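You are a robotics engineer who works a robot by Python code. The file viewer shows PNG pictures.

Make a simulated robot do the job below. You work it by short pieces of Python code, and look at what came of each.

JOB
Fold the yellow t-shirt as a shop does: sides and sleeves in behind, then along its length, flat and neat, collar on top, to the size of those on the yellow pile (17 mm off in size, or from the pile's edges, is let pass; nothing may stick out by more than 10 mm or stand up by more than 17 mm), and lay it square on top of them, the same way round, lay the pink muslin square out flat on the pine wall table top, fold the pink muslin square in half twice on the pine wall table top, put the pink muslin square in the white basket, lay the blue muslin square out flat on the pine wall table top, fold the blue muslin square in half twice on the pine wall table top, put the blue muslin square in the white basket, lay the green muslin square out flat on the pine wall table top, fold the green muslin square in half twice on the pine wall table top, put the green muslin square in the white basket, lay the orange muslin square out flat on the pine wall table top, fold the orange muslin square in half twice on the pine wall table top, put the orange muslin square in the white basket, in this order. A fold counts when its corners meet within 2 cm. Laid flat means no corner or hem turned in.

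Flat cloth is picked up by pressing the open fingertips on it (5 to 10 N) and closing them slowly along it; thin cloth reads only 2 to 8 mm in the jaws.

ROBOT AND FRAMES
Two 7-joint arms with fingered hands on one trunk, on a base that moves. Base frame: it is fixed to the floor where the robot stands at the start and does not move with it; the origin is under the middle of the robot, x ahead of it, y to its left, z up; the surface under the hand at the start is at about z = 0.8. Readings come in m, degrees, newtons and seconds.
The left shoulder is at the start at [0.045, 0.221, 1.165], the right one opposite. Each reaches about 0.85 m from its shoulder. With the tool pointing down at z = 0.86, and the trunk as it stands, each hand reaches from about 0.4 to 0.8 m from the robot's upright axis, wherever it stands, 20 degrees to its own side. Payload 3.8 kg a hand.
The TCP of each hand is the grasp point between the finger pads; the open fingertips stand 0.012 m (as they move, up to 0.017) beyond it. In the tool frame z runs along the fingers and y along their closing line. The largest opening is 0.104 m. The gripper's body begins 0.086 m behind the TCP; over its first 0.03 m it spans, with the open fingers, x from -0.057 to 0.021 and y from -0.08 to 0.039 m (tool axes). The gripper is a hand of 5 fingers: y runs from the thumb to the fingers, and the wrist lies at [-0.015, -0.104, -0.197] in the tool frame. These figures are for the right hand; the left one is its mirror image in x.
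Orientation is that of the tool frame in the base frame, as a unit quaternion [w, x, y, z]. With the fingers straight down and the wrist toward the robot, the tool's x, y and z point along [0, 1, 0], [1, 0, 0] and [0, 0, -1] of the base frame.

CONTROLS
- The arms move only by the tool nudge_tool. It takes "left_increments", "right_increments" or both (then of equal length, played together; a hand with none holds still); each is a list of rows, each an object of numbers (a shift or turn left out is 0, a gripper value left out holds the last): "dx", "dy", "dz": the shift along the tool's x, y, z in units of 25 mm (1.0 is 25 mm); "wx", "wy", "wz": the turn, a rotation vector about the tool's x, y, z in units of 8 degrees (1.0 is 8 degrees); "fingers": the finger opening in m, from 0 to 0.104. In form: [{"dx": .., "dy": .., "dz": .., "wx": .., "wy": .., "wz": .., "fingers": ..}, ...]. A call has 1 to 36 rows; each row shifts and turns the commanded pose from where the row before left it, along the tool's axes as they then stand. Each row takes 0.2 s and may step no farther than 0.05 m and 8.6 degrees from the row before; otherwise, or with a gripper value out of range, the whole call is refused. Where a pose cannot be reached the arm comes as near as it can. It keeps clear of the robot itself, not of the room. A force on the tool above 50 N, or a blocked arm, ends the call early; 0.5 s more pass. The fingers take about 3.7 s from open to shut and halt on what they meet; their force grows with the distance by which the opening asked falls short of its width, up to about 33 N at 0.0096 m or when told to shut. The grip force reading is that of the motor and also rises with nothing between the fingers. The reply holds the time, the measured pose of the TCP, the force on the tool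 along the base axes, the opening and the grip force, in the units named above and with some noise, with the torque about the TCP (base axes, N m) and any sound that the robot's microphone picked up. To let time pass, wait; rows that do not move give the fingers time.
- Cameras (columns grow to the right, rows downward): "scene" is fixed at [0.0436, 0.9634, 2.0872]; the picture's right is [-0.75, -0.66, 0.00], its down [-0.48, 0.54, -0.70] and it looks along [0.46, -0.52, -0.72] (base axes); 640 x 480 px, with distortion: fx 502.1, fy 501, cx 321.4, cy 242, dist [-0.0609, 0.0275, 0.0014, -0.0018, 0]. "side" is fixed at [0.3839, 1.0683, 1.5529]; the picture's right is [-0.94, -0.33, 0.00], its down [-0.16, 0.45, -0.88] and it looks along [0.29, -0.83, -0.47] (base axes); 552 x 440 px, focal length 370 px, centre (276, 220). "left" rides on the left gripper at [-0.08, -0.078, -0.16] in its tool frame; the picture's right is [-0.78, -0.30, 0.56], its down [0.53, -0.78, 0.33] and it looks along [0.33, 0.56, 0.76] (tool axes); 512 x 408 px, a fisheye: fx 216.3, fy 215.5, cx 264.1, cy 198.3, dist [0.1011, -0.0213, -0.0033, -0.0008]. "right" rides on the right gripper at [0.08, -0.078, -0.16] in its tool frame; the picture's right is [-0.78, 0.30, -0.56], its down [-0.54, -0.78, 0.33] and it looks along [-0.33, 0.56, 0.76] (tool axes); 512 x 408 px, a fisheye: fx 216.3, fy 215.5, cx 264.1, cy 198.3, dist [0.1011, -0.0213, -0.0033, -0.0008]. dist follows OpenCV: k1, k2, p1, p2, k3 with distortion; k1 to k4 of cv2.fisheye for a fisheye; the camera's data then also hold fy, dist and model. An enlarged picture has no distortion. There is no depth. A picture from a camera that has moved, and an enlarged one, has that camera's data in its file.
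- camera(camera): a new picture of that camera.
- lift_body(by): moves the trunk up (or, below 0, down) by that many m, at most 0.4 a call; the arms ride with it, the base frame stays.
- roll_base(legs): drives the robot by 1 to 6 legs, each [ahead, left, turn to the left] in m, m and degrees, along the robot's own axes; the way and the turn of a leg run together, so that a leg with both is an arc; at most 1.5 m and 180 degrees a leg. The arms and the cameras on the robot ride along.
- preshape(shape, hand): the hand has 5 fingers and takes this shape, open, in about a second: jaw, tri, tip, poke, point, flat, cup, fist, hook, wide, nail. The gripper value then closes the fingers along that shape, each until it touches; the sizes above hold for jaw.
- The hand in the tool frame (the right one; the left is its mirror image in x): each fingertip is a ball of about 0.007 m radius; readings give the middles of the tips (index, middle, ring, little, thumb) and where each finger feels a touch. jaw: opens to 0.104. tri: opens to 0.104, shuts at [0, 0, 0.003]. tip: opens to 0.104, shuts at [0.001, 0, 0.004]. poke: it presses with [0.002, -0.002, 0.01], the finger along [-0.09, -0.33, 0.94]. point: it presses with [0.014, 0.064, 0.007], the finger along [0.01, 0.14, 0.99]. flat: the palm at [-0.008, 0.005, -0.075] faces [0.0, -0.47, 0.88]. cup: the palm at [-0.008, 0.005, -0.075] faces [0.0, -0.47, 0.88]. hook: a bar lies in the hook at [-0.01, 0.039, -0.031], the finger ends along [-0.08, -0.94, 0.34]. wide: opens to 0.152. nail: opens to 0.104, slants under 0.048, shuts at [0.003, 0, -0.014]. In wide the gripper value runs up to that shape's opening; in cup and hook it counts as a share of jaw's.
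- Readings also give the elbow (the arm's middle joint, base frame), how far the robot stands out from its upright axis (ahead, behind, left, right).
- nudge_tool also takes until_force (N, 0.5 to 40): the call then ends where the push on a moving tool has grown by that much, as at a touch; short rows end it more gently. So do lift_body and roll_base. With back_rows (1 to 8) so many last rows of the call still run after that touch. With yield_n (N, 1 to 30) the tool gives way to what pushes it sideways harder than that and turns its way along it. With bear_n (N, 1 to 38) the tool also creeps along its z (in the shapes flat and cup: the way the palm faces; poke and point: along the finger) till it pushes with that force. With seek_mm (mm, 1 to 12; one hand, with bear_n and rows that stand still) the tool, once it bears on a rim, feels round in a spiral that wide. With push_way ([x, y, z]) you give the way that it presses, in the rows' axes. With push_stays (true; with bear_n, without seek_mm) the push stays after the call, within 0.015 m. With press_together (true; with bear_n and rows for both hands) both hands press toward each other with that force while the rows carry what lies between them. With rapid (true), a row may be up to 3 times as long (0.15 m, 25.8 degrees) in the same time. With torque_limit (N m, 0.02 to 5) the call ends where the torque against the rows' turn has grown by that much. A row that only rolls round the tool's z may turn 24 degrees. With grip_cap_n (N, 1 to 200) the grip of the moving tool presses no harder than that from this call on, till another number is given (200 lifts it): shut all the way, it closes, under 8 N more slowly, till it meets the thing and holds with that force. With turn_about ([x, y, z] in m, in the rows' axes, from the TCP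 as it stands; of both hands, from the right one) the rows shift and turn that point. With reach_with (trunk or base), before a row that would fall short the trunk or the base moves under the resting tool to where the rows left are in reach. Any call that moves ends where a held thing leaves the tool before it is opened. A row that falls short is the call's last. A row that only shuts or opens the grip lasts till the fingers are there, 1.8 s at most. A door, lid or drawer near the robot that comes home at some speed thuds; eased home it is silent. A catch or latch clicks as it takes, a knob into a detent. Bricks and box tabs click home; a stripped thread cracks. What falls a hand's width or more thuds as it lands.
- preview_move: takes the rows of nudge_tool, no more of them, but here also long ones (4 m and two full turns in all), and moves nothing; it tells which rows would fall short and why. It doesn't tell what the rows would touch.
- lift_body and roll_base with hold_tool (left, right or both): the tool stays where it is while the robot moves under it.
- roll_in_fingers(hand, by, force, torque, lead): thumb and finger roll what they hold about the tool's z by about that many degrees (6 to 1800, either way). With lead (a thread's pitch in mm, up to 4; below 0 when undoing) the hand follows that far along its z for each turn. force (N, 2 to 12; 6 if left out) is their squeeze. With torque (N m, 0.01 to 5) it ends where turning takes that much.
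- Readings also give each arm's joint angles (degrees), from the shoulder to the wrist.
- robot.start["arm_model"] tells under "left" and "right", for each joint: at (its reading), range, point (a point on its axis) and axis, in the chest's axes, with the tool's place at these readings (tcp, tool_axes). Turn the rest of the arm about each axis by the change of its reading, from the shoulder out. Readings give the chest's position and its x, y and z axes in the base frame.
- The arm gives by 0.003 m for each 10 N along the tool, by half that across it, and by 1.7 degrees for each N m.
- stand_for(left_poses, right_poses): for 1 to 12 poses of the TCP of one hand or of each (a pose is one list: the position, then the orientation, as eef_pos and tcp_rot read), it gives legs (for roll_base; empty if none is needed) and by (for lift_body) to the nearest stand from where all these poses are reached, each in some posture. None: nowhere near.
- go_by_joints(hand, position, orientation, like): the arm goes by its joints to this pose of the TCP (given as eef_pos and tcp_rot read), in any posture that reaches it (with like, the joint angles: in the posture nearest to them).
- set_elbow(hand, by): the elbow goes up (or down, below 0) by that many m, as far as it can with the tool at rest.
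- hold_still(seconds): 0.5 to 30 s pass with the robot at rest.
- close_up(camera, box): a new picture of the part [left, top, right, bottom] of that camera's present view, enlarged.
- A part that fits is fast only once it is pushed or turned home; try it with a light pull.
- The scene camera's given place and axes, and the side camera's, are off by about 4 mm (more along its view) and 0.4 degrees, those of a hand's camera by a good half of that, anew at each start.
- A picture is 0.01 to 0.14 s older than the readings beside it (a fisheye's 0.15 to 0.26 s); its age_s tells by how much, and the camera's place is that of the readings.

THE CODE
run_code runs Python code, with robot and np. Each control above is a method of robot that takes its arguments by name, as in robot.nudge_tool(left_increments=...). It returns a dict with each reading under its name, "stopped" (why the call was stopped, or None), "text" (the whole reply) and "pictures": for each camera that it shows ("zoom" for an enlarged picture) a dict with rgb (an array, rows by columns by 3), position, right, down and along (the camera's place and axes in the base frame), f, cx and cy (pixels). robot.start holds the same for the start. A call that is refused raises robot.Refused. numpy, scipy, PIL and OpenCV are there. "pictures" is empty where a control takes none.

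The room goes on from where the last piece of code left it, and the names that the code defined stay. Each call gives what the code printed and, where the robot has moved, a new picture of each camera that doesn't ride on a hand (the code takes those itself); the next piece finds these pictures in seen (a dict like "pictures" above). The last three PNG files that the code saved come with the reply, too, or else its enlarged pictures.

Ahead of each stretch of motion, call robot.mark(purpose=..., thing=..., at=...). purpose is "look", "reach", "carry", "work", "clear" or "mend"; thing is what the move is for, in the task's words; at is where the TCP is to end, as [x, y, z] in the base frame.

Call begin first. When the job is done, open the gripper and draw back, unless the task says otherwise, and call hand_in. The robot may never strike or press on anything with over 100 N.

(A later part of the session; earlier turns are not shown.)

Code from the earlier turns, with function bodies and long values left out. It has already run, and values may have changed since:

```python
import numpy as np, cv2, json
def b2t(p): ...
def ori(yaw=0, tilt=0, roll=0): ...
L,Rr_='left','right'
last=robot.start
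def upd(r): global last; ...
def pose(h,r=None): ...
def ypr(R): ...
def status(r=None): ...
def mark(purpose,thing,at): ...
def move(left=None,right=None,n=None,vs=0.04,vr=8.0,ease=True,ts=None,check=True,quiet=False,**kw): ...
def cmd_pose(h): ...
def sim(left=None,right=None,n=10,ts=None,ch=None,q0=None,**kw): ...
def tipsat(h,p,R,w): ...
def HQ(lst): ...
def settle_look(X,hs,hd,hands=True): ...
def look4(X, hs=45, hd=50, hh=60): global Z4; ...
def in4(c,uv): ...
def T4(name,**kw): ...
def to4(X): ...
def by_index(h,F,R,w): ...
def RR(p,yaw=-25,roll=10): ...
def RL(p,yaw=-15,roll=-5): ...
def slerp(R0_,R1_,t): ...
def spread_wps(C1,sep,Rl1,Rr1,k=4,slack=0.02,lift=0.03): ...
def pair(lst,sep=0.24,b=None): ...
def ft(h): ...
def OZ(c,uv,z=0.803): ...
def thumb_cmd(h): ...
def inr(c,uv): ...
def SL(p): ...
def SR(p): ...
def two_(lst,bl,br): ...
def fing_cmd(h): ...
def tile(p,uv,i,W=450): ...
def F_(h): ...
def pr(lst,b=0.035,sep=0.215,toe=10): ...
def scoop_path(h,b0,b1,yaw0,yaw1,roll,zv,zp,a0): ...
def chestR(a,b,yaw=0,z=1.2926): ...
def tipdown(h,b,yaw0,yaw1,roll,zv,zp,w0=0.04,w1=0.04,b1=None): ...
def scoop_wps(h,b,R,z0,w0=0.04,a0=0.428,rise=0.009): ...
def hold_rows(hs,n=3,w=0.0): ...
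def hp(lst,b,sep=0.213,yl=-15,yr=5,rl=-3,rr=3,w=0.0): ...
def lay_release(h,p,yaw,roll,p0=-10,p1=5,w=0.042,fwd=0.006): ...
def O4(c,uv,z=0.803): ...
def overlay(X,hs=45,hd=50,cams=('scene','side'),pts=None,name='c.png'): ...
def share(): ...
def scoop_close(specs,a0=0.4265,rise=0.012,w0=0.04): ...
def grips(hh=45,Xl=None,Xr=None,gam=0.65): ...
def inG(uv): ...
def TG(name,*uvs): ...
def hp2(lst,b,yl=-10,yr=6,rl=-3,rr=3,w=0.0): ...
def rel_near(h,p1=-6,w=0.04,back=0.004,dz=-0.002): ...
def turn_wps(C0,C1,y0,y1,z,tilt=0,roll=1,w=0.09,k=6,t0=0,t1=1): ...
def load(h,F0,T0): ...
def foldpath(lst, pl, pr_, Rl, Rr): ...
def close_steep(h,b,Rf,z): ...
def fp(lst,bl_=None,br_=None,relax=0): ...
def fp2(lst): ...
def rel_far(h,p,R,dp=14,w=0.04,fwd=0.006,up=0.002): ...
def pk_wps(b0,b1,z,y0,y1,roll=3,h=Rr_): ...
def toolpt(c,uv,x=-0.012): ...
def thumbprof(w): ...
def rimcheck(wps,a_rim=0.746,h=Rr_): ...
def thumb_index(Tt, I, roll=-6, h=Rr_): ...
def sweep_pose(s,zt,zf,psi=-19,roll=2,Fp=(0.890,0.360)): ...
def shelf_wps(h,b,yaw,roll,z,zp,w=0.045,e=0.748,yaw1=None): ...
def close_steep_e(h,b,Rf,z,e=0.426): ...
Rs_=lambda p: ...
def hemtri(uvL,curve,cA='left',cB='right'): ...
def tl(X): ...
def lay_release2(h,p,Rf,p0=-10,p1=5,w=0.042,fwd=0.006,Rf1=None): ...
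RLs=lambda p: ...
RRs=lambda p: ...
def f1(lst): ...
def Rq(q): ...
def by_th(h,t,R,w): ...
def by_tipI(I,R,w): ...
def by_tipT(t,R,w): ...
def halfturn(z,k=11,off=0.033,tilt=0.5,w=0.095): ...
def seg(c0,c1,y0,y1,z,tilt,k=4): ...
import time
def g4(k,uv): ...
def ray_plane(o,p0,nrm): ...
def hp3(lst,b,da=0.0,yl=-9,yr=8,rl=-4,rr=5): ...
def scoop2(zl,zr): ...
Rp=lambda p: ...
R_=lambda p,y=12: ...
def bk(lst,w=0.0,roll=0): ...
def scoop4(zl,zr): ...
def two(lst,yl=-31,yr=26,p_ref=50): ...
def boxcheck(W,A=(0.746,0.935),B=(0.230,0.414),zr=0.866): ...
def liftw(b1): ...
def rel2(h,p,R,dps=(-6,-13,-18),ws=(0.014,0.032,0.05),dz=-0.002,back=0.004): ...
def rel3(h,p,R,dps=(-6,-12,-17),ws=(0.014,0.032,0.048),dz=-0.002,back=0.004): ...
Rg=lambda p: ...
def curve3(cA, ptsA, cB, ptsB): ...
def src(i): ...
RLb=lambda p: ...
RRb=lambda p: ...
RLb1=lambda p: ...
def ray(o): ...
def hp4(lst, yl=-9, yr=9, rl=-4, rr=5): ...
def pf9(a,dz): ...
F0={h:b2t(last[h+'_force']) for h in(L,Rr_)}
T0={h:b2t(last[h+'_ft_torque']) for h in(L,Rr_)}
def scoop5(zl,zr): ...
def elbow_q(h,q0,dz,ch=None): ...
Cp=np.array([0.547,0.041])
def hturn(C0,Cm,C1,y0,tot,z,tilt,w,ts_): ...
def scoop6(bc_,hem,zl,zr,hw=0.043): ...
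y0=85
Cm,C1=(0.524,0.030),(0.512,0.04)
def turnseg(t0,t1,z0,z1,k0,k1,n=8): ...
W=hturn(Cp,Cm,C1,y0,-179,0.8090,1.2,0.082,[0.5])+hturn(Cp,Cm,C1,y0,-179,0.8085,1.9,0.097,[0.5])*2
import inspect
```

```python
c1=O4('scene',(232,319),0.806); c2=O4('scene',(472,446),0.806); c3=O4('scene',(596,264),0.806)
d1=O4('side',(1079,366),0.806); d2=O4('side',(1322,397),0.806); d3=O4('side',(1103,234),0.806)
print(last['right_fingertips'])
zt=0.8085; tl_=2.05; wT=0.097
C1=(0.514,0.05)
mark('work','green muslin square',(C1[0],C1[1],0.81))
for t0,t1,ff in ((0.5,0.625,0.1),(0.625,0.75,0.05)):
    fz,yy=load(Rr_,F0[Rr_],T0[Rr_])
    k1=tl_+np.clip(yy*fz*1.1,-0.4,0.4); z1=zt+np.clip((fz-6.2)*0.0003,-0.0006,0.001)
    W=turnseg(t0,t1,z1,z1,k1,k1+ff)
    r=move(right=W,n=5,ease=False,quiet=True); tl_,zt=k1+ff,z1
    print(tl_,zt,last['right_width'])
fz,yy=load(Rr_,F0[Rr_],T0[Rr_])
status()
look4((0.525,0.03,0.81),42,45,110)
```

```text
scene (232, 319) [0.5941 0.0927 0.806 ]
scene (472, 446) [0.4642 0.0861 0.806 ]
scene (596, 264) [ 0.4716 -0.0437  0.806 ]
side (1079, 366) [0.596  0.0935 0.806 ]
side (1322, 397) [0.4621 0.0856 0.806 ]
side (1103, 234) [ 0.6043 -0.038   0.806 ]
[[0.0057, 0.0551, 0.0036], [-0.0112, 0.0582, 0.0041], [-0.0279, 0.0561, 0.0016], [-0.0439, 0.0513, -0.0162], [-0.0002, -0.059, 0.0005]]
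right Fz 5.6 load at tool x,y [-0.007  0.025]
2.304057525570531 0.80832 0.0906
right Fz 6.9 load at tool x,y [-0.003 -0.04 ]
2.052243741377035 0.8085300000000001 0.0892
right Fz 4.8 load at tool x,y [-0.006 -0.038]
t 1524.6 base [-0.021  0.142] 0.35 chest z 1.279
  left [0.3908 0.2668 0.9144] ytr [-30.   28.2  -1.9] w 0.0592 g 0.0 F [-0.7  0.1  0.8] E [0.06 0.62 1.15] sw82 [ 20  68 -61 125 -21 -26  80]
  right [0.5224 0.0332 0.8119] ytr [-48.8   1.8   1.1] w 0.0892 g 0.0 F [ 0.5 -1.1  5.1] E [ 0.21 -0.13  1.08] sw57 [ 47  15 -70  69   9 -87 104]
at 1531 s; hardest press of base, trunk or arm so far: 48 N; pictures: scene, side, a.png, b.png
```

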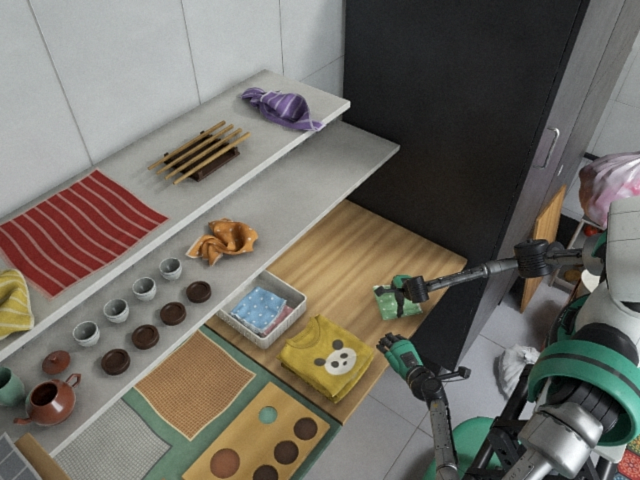

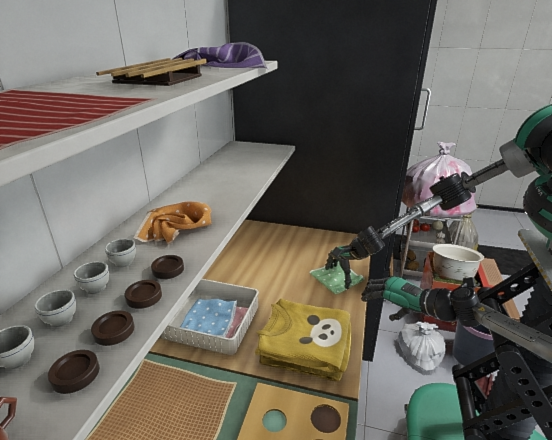

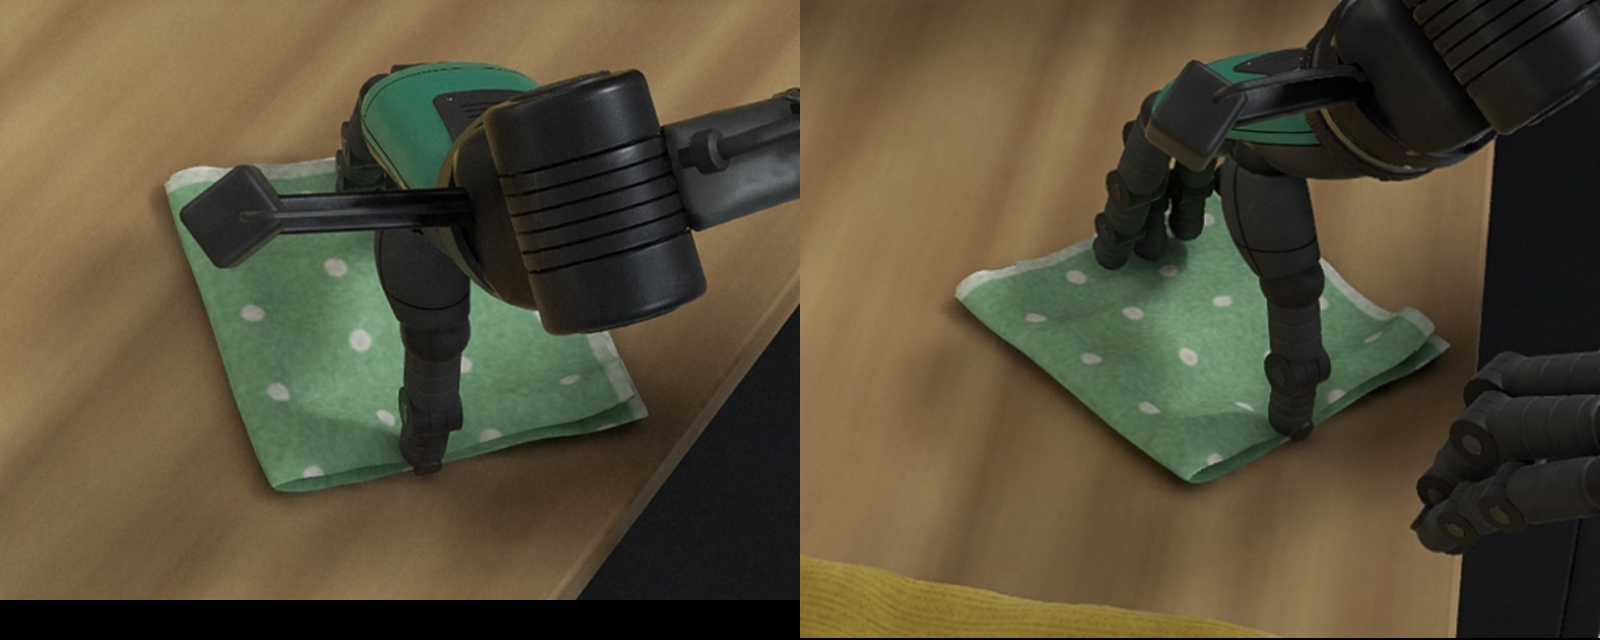

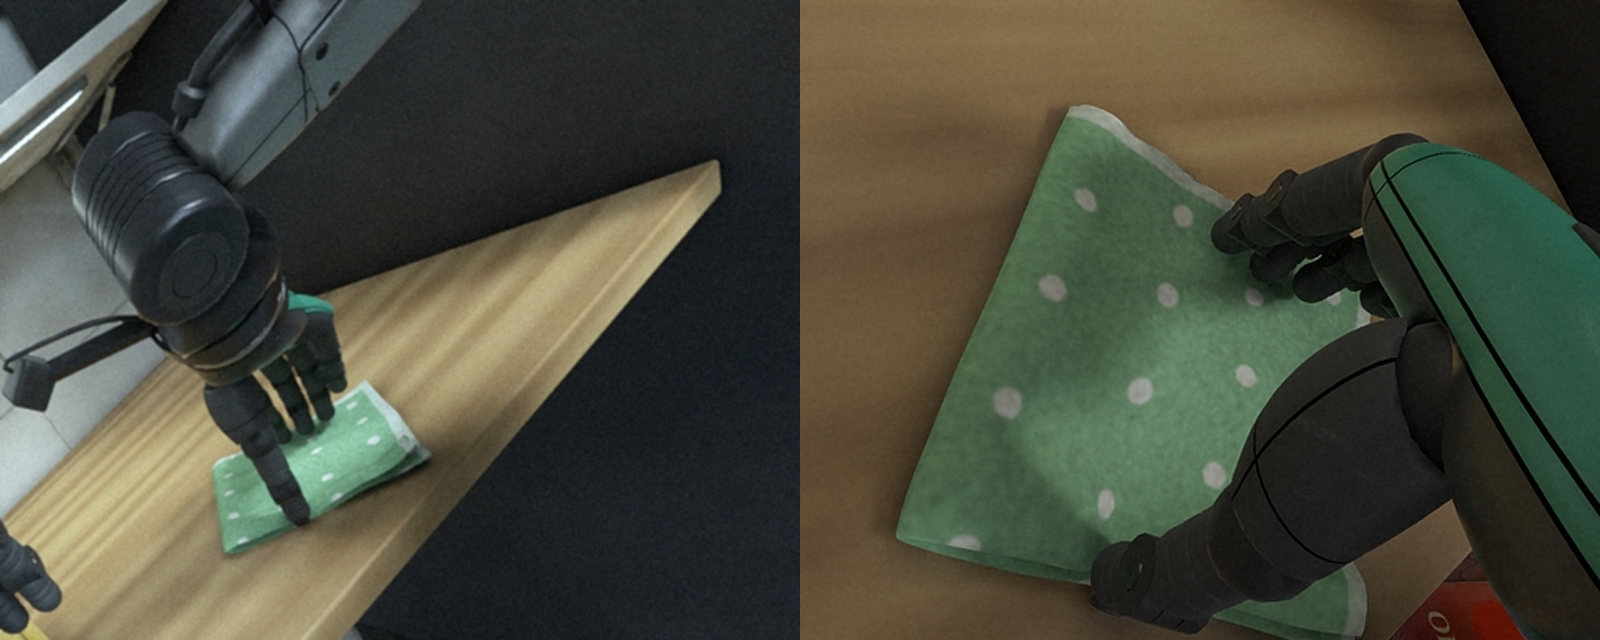

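```python
A_=T4('hem/fold2',scene=(166,186),side=(956,297)); B_=T4('fold1/fold2',scene=(277,490),side=(1194,484)); C_=T4('fold1/open',scene=(648,416),side=(1449,346))
p,R=pose(Rr_); y=ypr(R)[0]
def rotz2(v,d): d=np.radians(d); return np.array([v[0]*np.cos(d)-v[1]*np.sin(d),v[0]*np.sin(d)+v[1]*np.cos(d)])
for yf in (-94,-96):
    print(yf,[ (rotz2(X[:2]-p[:2],yf-y)).round(4) for X in (A_,B_,C_)])
print(np.degrees(np.arctan2(*(B_-C_)[[1,0]])),np.degrees(np.arctan2(*(A_-B_)[[1,0]])))
```

```text
hem/fold2 [0.6182 0.0302 0.8048] [array([0.4, 0.5]), array([-0.1, -0.2])]
fold1/fold2 [0.5185 0.115  0.8044] [array([0.8, 1.3]), array([-0.6, -0.7])]
fold1/open [0.4365 0.0163 0.8073] [array([0.1, 0.1]), array([0.2, 0.1])]
-94 [array([ 0.0653, -0.0701]), array([0.0553, 0.0605]), array([-0.0725,  0.0491])]
-96 [array([ 0.0628, -0.0723]), array([0.0574, 0.0585]), array([-0.0707,  0.0516])]
50.29189768858721 -40.41876443067332
at 1531 s; hardest press of base, trunk or arm so far: 48 N; pictures: none, as the robot has not moved
```

```python
Ce=np.array([0.511,0.050]); p0=cmd_pose(Rr_)[0]; ye=-97; ys=ypr(cmd_pose(Rr_)[1])[0]; print(p0,ys)
def seg2(s0,s1,z,k):
    return [((p0[0]+(Ce[0]-p0[0])*s,p0[1]+(Ce[1]-p0[1])*s,z),ori(ys+(ye-ys)*s,k,1),wT) for s in np.linspace(s0,s1,4)[1:]]
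e=sim(right=seg2(0,0.5,zt,1.8)+seg2(0.5,1,zt,1.8),n=12); print({k:v for k,v in e[2].items() if v[0]<0.06}, e[3])
if e[0][Rr_]<0.001 and e[1][0]>0.01:
  for s0,s1,ff in ((0,0.5,-0.15),(0.5,1,-0.15)):
    fz,yy=load(Rr_,F0[Rr_],T0[Rr_])
    k1=tl_+np.clip(yy*fz*1.1,-0.4,0.4)+ff; z1=zt+np.clip((fz-6.0)*0.0003,-0.0005,0.001)
    r=move(right=seg2(s0,s1,z1,k1),n=5,ease=False,quiet=True); tl_,zt=k1,z1
    print(tl_,zt,last['right_width'])
  fz,yy=load(Rr_,F0[Rr_],T0[Rr_])
  status()
  look4((0.51,0.04,0.81),42,45,110)
```

```text
[0.5224 0.0332 0.8091] -48.79305081456768
err {'right': 0.0017} arm-arm (0.095, 'knuck', 'wrist', 7) {}
   right [ 60. -18. -57.  11.  11. -92. 132.] sw-49 E [0.24 0.03 1.15]
{('right', 'table'): (0.034, 'knuck', 0)} {'left': array([ 20.4,  67.6, -61.1, 125.1, -20.8, -25.7,  79.8]), 'right': array([ 59.8211, -17.7847, -56.9443,  10.9416,  11.49  , -91.8672, 132.4227])}
at 1531 s; hardest press of base, trunk or arm so far: 48 N; pictures: none, as the robot has not moved
```

```python
for Ce_,ye_ in (((0.511,0.045),-95),((0.511,0.04),-95),((0.511,0.035),-96),((0.511,0.04),-93)):
    Ce=np.array(Ce_); ye=ye_
    e=sim(right=seg2(0,0.5,zt,1.5)+seg2(0.5,1,zt,1.5),n=12); print(Ce_,ye_,{k:v for k,v in e[2].items() if v[0]<0.06})
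```

```text
err {'right': 0.0002} arm-arm (0.099, 'knuck', 'wrist', 8) {}
   right [ 56. -12. -58.  24.  11. -97. 132.] sw44 E [0.24 0.   1.13]
(0.511, 0.045) -95 {('right', 'table'): (0.034, 'knuck', 0)}
err {'right': 0.0001} arm-arm (0.102, 'knuck', 'wrist', 7) {}
   right [ 55. -10. -58.  27.  11. -97. 132.] sw44 E [ 0.24 -0.    1.12]
(0.511, 0.04) -95 {('right', 'table'): (0.034, 'knuck', 0)}
err {'right': 0.0001} arm-arm (0.105, 'knuck', 'wrist', 7) {}
   right [ 55.  -9. -58.  27.  11. -98. 132.] sw44 E [ 0.24 -0.01  1.12]
(0.511, 0.035) -96 {('right', 'table'): (0.034, 'knuck', 0)}
err {'right': 0} arm-arm (0.102, 'knuck', 'wrist', 8) {}
   right [ 54.  -8. -59.  30.  11. -98. 131.] sw45 E [ 0.23 -0.01  1.11]
(0.511, 0.04) -93 {('right', 'table'): (0.034, 'knuck', 0)}
at 1531 s; hardest press of base, trunk or arm so far: 48 N; pictures: none, as the robot has not moved
```

```python
Ce=np.array([0.511,0.041]); ye=-95
mark('work','green muslin square',(Ce[0],Ce[1],0.81))
for s0,s1,ff in ((0,0.5,-0.15),(0.5,1,-0.15)):
    fz,yy=load(Rr_,F0[Rr_],T0[Rr_])
    k1=tl_+np.clip(yy*fz*1.1,-0.4,0.4)+ff; z1=zt+np.clip((fz-6.0)*0.0003,-0.0005,0.001)
    r=move(right=seg2(s0,s1,z1,k1),n=5,ease=False,quiet=True); tl_,zt=k1,z1
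    print(tl_,zt,last['right_width'])
fz,yy=load(Rr_,F0[Rr_],T0[Rr_])
status()
look4((0.51,0.035,0.81),42,45,110)
```

```text
right Fz 4.8 load at tool x,y [-0.006 -0.038]
1.699839150890542 0.80817 0.0892
right Fz 7.1 load at tool x,y [-0.006 -0.022]
1.3759053327218156 0.8085000000000001 0.0889
right Fz 5.2 load at tool x,y [-0.006 -0.036]
t 1535.9 base [-0.021  0.142] 0.35 chest z 1.28
  left [0.3908 0.2666 0.9142] ytr [-30.   28.2  -2.1] w 0.0592 g 0.0 F [-0.4  0.   0.8] E [0.06 0.62 1.15] sw81 [ 20  68 -61 125 -21 -26  80]
  right [0.5117 0.041  0.8112] ytr [-95.1   1.5   0.9] w 0.0889 g 0.0 F [-0.5  0.   5.5] E [ 0.24 -0.01  1.13] sw57 [ 58  -9 -70  26  24 -97 134]
at 1539 s; hardest press of base, trunk or arm so far: 48 N; pictures: scene, side, a.png, b.png
```

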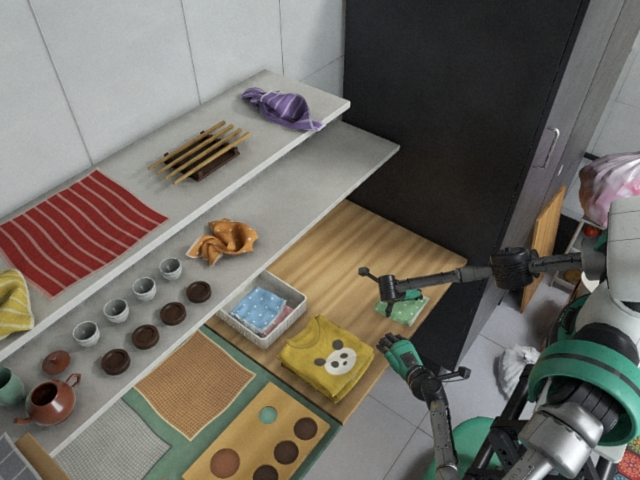

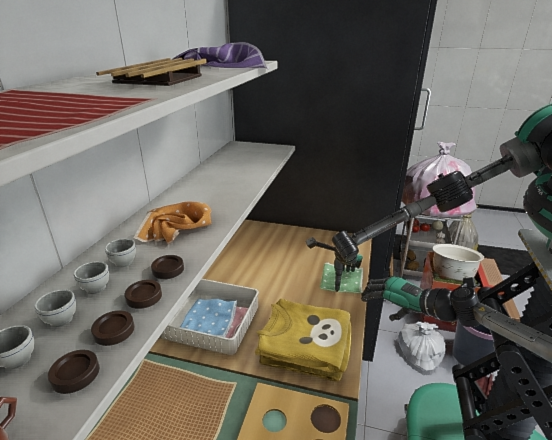

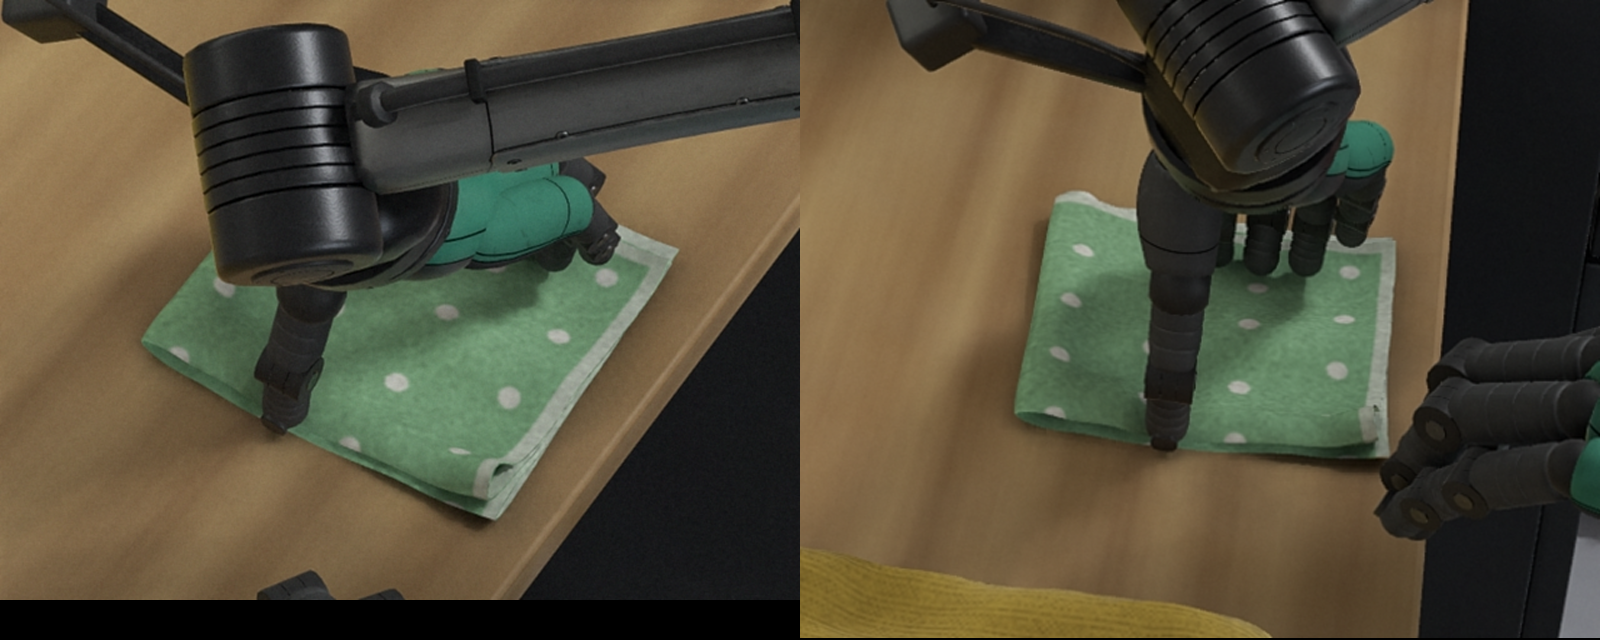

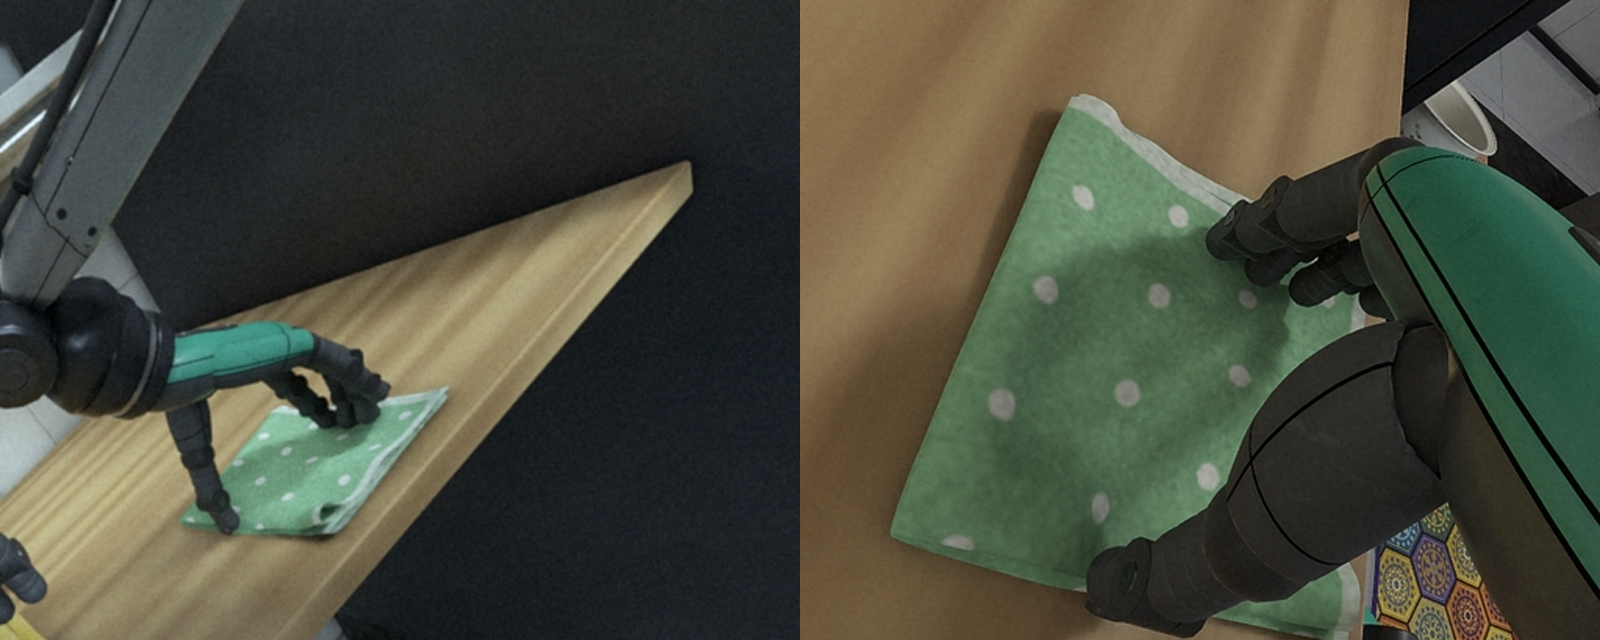

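```python
NL=T4('nearL',scene=(497,519),side=(1388,457)); NR=T4('nearR',scene=(678,249),side=(1395,240),left=(447,388)); FL=T4('farL',scene=(142,342),side=(1015,412),right=(891,535))
T4('loop top',scene=(490,460),side=(1368,407)); T4('loop out',scene=(486,499),side=(1372,441))
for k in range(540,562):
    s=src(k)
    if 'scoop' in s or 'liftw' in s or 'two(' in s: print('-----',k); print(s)
```

```text
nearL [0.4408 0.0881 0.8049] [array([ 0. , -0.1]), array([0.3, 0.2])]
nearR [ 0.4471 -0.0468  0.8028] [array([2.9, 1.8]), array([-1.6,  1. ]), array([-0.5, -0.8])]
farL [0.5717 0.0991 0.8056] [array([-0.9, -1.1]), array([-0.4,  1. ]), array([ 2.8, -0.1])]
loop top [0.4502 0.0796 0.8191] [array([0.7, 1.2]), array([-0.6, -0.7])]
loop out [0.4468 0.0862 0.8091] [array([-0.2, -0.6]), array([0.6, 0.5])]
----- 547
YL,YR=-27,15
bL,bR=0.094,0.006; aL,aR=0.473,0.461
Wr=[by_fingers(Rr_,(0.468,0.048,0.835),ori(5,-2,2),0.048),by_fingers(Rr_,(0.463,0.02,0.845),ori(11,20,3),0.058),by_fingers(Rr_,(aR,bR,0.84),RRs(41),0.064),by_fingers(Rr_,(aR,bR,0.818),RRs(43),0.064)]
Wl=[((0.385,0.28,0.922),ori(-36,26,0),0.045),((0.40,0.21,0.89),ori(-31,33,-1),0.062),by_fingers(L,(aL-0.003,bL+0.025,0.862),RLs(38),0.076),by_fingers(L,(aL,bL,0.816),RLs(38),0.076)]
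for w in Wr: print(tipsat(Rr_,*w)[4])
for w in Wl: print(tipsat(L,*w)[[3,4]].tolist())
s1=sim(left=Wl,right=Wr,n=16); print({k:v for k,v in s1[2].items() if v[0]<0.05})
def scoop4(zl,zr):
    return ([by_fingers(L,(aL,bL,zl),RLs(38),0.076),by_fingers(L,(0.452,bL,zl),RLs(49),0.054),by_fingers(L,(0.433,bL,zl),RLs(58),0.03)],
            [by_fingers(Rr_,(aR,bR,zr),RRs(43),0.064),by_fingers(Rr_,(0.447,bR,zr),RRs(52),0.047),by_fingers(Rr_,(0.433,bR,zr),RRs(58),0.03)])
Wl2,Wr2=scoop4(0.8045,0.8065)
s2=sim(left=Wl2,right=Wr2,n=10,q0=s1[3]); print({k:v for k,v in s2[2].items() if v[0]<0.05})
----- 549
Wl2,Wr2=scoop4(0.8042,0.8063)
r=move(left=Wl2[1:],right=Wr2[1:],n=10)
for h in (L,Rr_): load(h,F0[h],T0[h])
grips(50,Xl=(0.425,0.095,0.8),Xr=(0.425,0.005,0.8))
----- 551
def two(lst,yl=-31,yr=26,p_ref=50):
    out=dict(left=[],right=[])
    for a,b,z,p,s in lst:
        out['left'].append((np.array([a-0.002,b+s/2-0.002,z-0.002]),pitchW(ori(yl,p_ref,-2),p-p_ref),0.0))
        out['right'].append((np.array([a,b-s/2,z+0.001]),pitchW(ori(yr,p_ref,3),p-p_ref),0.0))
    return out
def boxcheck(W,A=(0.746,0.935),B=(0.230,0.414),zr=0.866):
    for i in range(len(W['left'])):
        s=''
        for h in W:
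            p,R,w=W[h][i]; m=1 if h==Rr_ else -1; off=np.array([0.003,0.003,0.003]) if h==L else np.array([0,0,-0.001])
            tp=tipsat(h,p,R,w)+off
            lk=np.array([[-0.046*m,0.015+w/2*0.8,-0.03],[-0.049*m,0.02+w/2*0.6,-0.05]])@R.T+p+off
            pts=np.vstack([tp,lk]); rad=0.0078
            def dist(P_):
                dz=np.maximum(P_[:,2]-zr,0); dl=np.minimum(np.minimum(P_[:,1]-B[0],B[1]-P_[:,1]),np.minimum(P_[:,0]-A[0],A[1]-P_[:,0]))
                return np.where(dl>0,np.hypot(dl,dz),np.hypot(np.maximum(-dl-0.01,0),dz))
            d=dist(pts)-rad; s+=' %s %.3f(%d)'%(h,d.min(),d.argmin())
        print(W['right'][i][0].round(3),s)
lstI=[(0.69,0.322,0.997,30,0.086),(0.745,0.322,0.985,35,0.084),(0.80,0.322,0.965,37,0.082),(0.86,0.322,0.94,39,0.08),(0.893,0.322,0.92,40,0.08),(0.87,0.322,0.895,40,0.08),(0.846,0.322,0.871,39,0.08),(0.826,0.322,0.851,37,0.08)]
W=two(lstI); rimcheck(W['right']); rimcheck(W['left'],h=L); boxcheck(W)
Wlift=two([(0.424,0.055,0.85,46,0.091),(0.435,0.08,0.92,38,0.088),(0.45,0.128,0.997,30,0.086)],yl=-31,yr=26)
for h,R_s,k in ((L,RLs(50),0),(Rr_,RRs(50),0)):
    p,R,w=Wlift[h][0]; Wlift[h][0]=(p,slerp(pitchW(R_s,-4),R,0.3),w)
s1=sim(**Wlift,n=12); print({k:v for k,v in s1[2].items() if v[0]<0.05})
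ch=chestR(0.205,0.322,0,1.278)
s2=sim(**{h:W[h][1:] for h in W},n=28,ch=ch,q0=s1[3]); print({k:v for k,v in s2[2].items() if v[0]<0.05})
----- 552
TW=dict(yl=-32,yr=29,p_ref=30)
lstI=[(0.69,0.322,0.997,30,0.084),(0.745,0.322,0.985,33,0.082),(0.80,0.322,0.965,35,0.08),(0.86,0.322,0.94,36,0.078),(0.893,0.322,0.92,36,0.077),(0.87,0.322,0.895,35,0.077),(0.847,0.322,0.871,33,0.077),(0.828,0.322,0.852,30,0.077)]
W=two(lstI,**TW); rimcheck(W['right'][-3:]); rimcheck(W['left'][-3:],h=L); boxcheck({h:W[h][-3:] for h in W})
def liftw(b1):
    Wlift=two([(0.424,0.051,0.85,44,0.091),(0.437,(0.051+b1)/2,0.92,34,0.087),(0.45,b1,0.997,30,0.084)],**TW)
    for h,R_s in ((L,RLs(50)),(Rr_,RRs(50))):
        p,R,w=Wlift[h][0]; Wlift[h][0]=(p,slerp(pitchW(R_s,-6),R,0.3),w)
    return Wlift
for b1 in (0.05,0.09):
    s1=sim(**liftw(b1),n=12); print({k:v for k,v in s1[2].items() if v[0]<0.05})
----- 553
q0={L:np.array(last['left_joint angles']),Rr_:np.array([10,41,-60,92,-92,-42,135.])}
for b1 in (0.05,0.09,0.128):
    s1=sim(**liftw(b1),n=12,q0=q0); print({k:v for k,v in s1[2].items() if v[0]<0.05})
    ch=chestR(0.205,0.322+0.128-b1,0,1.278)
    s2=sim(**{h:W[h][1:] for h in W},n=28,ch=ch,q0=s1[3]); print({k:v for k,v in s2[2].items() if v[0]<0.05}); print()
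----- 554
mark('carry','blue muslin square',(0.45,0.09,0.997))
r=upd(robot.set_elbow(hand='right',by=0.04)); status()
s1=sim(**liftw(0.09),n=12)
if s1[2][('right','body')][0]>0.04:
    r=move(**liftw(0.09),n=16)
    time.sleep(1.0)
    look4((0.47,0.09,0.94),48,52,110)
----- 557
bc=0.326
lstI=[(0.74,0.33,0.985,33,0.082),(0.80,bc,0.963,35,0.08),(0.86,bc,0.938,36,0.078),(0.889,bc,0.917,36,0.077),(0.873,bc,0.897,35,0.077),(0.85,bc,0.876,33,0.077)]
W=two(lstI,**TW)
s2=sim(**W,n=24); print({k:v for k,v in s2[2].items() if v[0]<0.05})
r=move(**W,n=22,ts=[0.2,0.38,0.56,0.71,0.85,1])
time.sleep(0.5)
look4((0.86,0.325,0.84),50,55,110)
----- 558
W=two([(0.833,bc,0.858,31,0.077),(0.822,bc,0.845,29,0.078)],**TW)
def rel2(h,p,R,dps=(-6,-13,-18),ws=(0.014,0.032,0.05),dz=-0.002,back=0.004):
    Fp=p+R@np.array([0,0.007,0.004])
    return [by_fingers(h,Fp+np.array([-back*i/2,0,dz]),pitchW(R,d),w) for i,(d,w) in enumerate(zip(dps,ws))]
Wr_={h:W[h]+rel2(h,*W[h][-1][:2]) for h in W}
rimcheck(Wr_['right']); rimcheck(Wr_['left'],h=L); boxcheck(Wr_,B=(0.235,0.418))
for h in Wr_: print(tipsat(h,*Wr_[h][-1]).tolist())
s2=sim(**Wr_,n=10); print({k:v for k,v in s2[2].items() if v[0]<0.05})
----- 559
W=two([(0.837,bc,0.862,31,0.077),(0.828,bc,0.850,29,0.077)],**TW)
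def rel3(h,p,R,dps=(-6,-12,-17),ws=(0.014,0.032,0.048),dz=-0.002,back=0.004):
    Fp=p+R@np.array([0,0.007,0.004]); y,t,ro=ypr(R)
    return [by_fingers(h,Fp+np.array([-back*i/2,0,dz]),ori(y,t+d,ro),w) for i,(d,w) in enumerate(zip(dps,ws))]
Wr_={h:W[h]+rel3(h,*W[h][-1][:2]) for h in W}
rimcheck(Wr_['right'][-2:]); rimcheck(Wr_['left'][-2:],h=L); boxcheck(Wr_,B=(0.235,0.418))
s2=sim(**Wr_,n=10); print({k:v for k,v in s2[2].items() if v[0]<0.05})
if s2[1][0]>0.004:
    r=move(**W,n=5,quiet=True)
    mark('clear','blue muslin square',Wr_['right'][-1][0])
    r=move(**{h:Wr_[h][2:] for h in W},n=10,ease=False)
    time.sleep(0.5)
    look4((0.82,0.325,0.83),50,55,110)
at 1539 s; hardest press of base, trunk or arm so far: 48 N; pictures: none, as the robot has not moved
```

```python
YL,YR=-27,15
bc_=0.022
wl,wr=scoop6(bc_,0.443,0.8042,0.8055)
Wl=[((0.391,0.262,0.914),ori(-30,28,-2),0.06),((0.393,0.245,0.91),ori(-30,30,-2),0.064),((0.405,0.17,0.89),ori(-29,34,-2),0.074)]+wl[:1]
Wr=[((0.511,0.038,0.85),ori(-82,2,1),0.09),((0.51,0.01,0.875),ori(-38,12,2),0.08),((0.47,-0.012,0.868),ori(0,32,3),0.074)]+wr[:1]
s3=sim(left=Wl,right=Wr,n=20); print({k:v for k,v in s3[2].items() if v[0]<0.06})
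s4=sim(left=wl[1:],right=wr[1:],n=24,q0=s3[3]); print({k:v for k,v in s4[2].items() if v[0]<0.06})
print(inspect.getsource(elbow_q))
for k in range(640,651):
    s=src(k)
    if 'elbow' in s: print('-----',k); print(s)
```

```text
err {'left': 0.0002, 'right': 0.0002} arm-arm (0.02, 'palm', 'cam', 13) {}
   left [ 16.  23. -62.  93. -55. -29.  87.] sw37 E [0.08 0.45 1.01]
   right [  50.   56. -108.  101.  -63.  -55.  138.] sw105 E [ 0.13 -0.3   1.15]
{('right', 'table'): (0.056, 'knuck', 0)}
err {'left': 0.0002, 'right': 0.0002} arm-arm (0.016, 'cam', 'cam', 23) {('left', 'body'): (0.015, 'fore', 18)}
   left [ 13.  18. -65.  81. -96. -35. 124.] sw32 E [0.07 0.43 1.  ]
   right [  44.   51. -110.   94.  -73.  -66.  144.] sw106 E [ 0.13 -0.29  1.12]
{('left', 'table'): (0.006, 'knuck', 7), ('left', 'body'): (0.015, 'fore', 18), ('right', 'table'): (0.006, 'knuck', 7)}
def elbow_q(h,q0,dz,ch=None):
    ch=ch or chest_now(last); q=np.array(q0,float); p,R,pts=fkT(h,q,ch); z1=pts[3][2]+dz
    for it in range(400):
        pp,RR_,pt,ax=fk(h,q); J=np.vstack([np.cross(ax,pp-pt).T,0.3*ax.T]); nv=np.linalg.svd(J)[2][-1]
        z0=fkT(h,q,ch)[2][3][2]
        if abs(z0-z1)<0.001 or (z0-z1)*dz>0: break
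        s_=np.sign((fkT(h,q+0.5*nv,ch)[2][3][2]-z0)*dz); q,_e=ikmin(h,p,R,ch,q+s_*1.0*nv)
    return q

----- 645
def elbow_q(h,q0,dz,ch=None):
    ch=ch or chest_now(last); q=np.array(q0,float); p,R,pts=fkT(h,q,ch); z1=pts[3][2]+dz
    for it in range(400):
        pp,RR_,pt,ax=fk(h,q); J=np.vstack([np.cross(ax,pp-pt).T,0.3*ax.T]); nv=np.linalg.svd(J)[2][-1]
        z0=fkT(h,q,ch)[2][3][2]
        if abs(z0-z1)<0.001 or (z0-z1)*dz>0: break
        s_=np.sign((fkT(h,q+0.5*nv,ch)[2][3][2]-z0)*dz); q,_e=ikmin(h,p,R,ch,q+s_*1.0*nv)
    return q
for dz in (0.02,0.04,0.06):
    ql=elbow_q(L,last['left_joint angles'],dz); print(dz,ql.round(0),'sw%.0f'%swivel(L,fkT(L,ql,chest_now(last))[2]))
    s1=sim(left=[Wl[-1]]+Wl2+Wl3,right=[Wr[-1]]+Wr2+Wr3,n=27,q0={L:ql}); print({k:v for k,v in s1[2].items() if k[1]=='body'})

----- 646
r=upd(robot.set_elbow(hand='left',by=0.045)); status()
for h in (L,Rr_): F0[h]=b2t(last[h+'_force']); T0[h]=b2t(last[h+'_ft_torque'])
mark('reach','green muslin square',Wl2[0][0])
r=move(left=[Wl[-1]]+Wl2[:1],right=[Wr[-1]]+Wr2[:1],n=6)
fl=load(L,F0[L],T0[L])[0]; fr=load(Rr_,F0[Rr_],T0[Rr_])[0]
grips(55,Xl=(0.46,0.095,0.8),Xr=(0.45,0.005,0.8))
at 1539 s; hardest press of base, trunk or arm so far: 48 N; pictures: none, as the robot has not moved
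```

```python
mark('reach','green muslin square',wr[0][0])
r=move(left=Wl,right=Wr,n=20)
time.sleep(0.3)
look4((0.475,0.025,0.81),40,42,90)
```

```text
t 1543.6 base [-0.021  0.142] 0.35 chest z 1.278
  left [0.4355 0.0855 0.8329] ytr [-26.9  37.6  -1.9] w 0.0823 g 0.1 F [-0.5  0.2  0.7] E [0.08 0.45 1.01] sw37 [ 16  23 -62  93 -53 -30  86]
  right [ 0.4381 -0.0286  0.8352] ytr [15.  41.8  2.7] w 0.0752 g 0.1 F [ 0.4 -0.3  0.5] E [ 0.15 -0.3   1.16] sw109 [  56   55 -116  102  -60  -58  139]
at 1544 s; hardest press of base, trunk or arm so far: 48 N; pictures: scene, side, a.png, b.png
```

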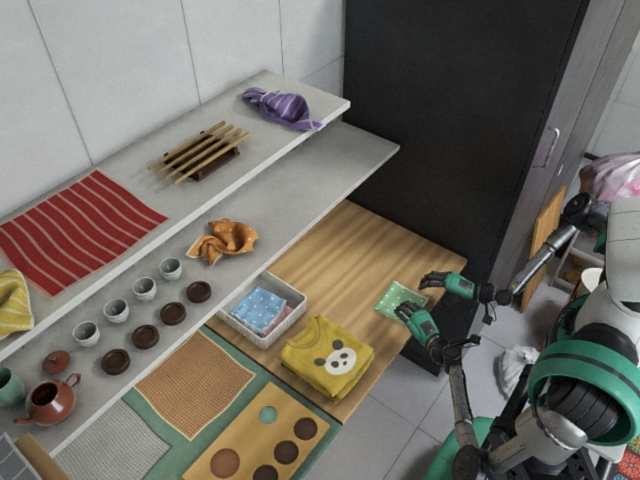

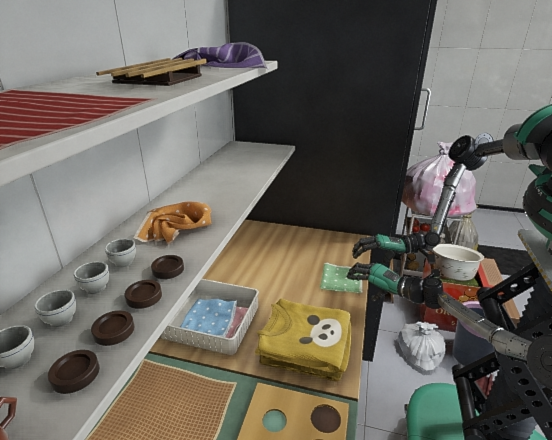

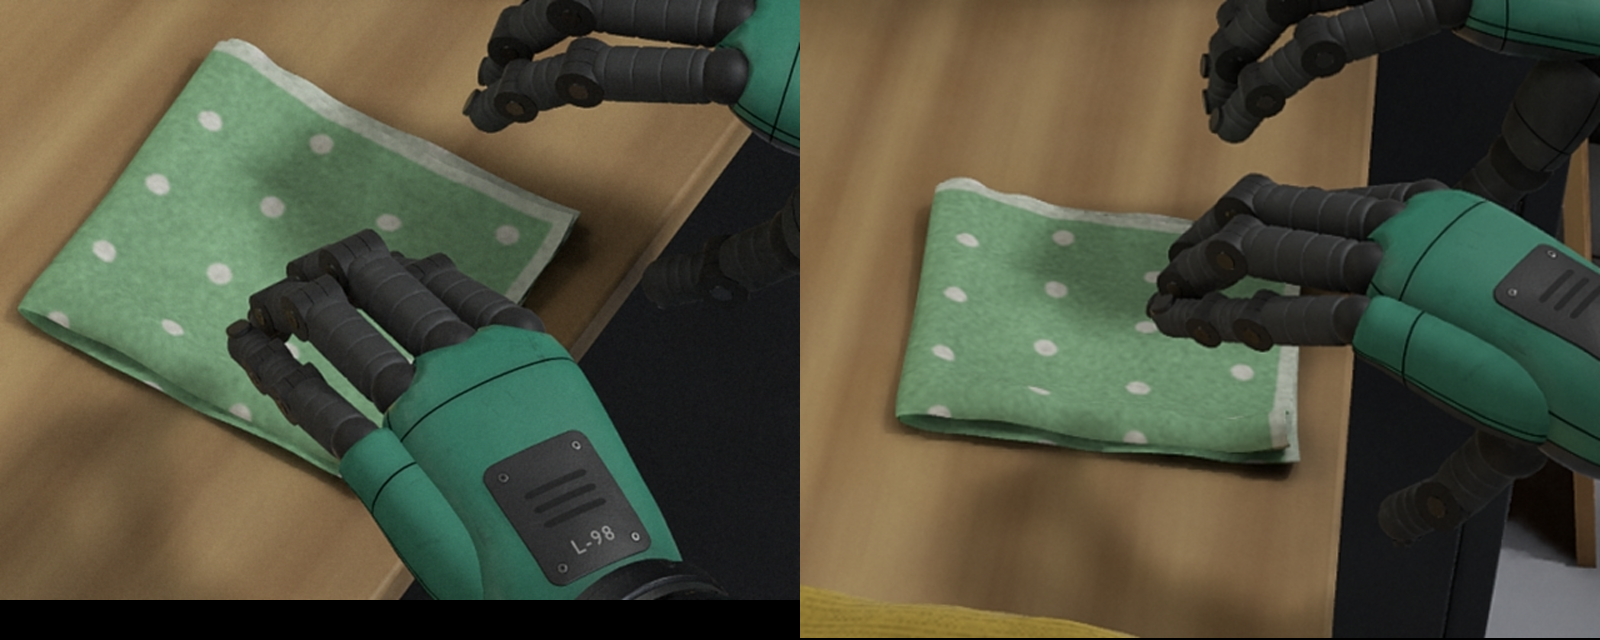

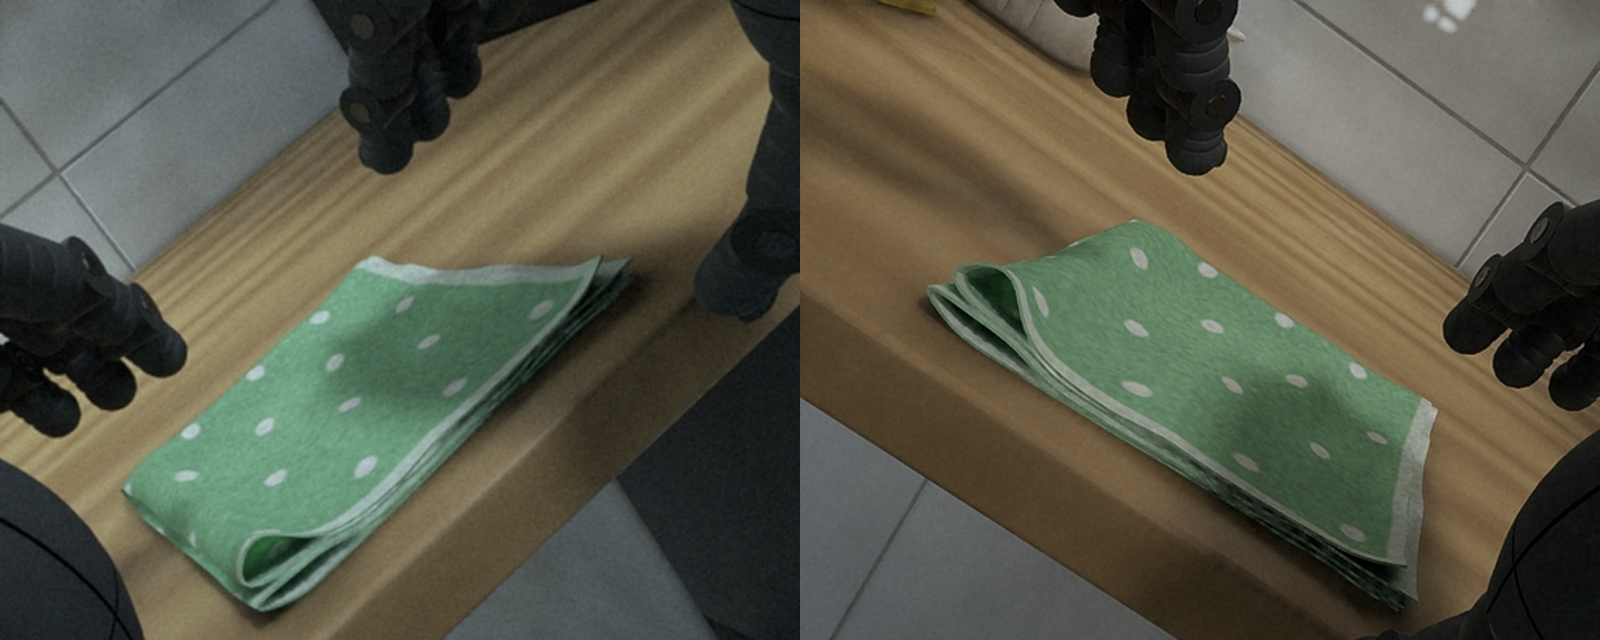

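```python
ql=elbow_q(L,last['left_joint angles'],0.04)
wl,wr=scoop6(0.021,0.443,0.8045,0.8052)
s4=sim(left=wl[1:],right=wr[1:],n=24,q0={L:ql,Rr_:np.array(last['right_joint angles'])}); print({k:v for k,v in s4[2].items() if v[0]<0.06})
for h,w_ in ((L,wl),(Rr_,wr)): print(tipsat(h,*w_[1]).round(4).tolist())
mark('reach','green muslin square',wl[1][0])
r=upd(robot.set_elbow(hand='left',by=0.04))
for h in (L,Rr_): F0[h]=b2t(last[h+'_force']); T0[h]=b2t(last[h+'_ft_torque'])
def up(w,dz): return (np.array(w[0])+np.array([0,0,dz]),w[1],w[2])
r=move(left=[up(wl[1],0.012),wl[1]],right=[up(wr[1],0.012),wr[1]],n=8,ts=[0.6,1])
fl=load(L,F0[L],T0[L])[0]; fr=load(Rr_,F0[Rr_],T0[Rr_])[0]
grips(55,Xl=(0.455,0.06,0.8),Xr=(0.455,-0.02,0.8))
```

```text
err {'left': 0.0002, 'right': 0.0002} arm-arm (0.016, 'cam', 'cam', 23) {}
   left [ 29.  22. -88.  81. -79. -49. 124.] sw55 E [0.13 0.44 1.03]
   right [  49.   49. -117.   94.  -70.  -69.  145.] sw112 E [ 0.15 -0.28  1.13]
{('left', 'table'): (0.006, 'knuck', 7), ('left', 'body'): (0.035, 'fore', 18), ('right', 'table'): (0.006, 'knuck', 7)}
[[0.468, 0.056, 0.805], [0.476, 0.071, 0.804], [0.482, 0.087, 0.807], [0.48, 0.105, 0.818], [0.401, 0.094, 0.746]]
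[[0.471, -0.016, 0.806], [0.476, -0.033, 0.805], [0.478, -0.05, 0.807], [0.472, -0.067, 0.817], [0.408, -0.036, 0.748]]
t 1547.5 base [-0.021  0.142] 0.35 chest z 1.278
  left [0.4348 0.0784 0.7783] ytr [-27.2  38.6  -2.1] w 0.0805 g 0.1 F [-0.7  0.3  2.7] E [0.14 0.45 1.03] sw58 [ 31  22 -86  79 -64 -40 116]
  right [ 0.4387 -0.0302  0.78  ] ytr [15.  42.5  3.1] w 0.0759 g 0.1 F [ 0.2 -0.5  2.5] E [ 0.16 -0.27  1.12] sw113 [  51   47 -117   88  -65  -60  147]
left Fz 1.9 load at tool x,y [0.012 0.032]
right Fz 2.0 load at tool x,y [-0.015  0.02 ]
at 1548 s; hardest press of base, trunk or arm so far: 48 N; pictures: scene, side, c.png
```

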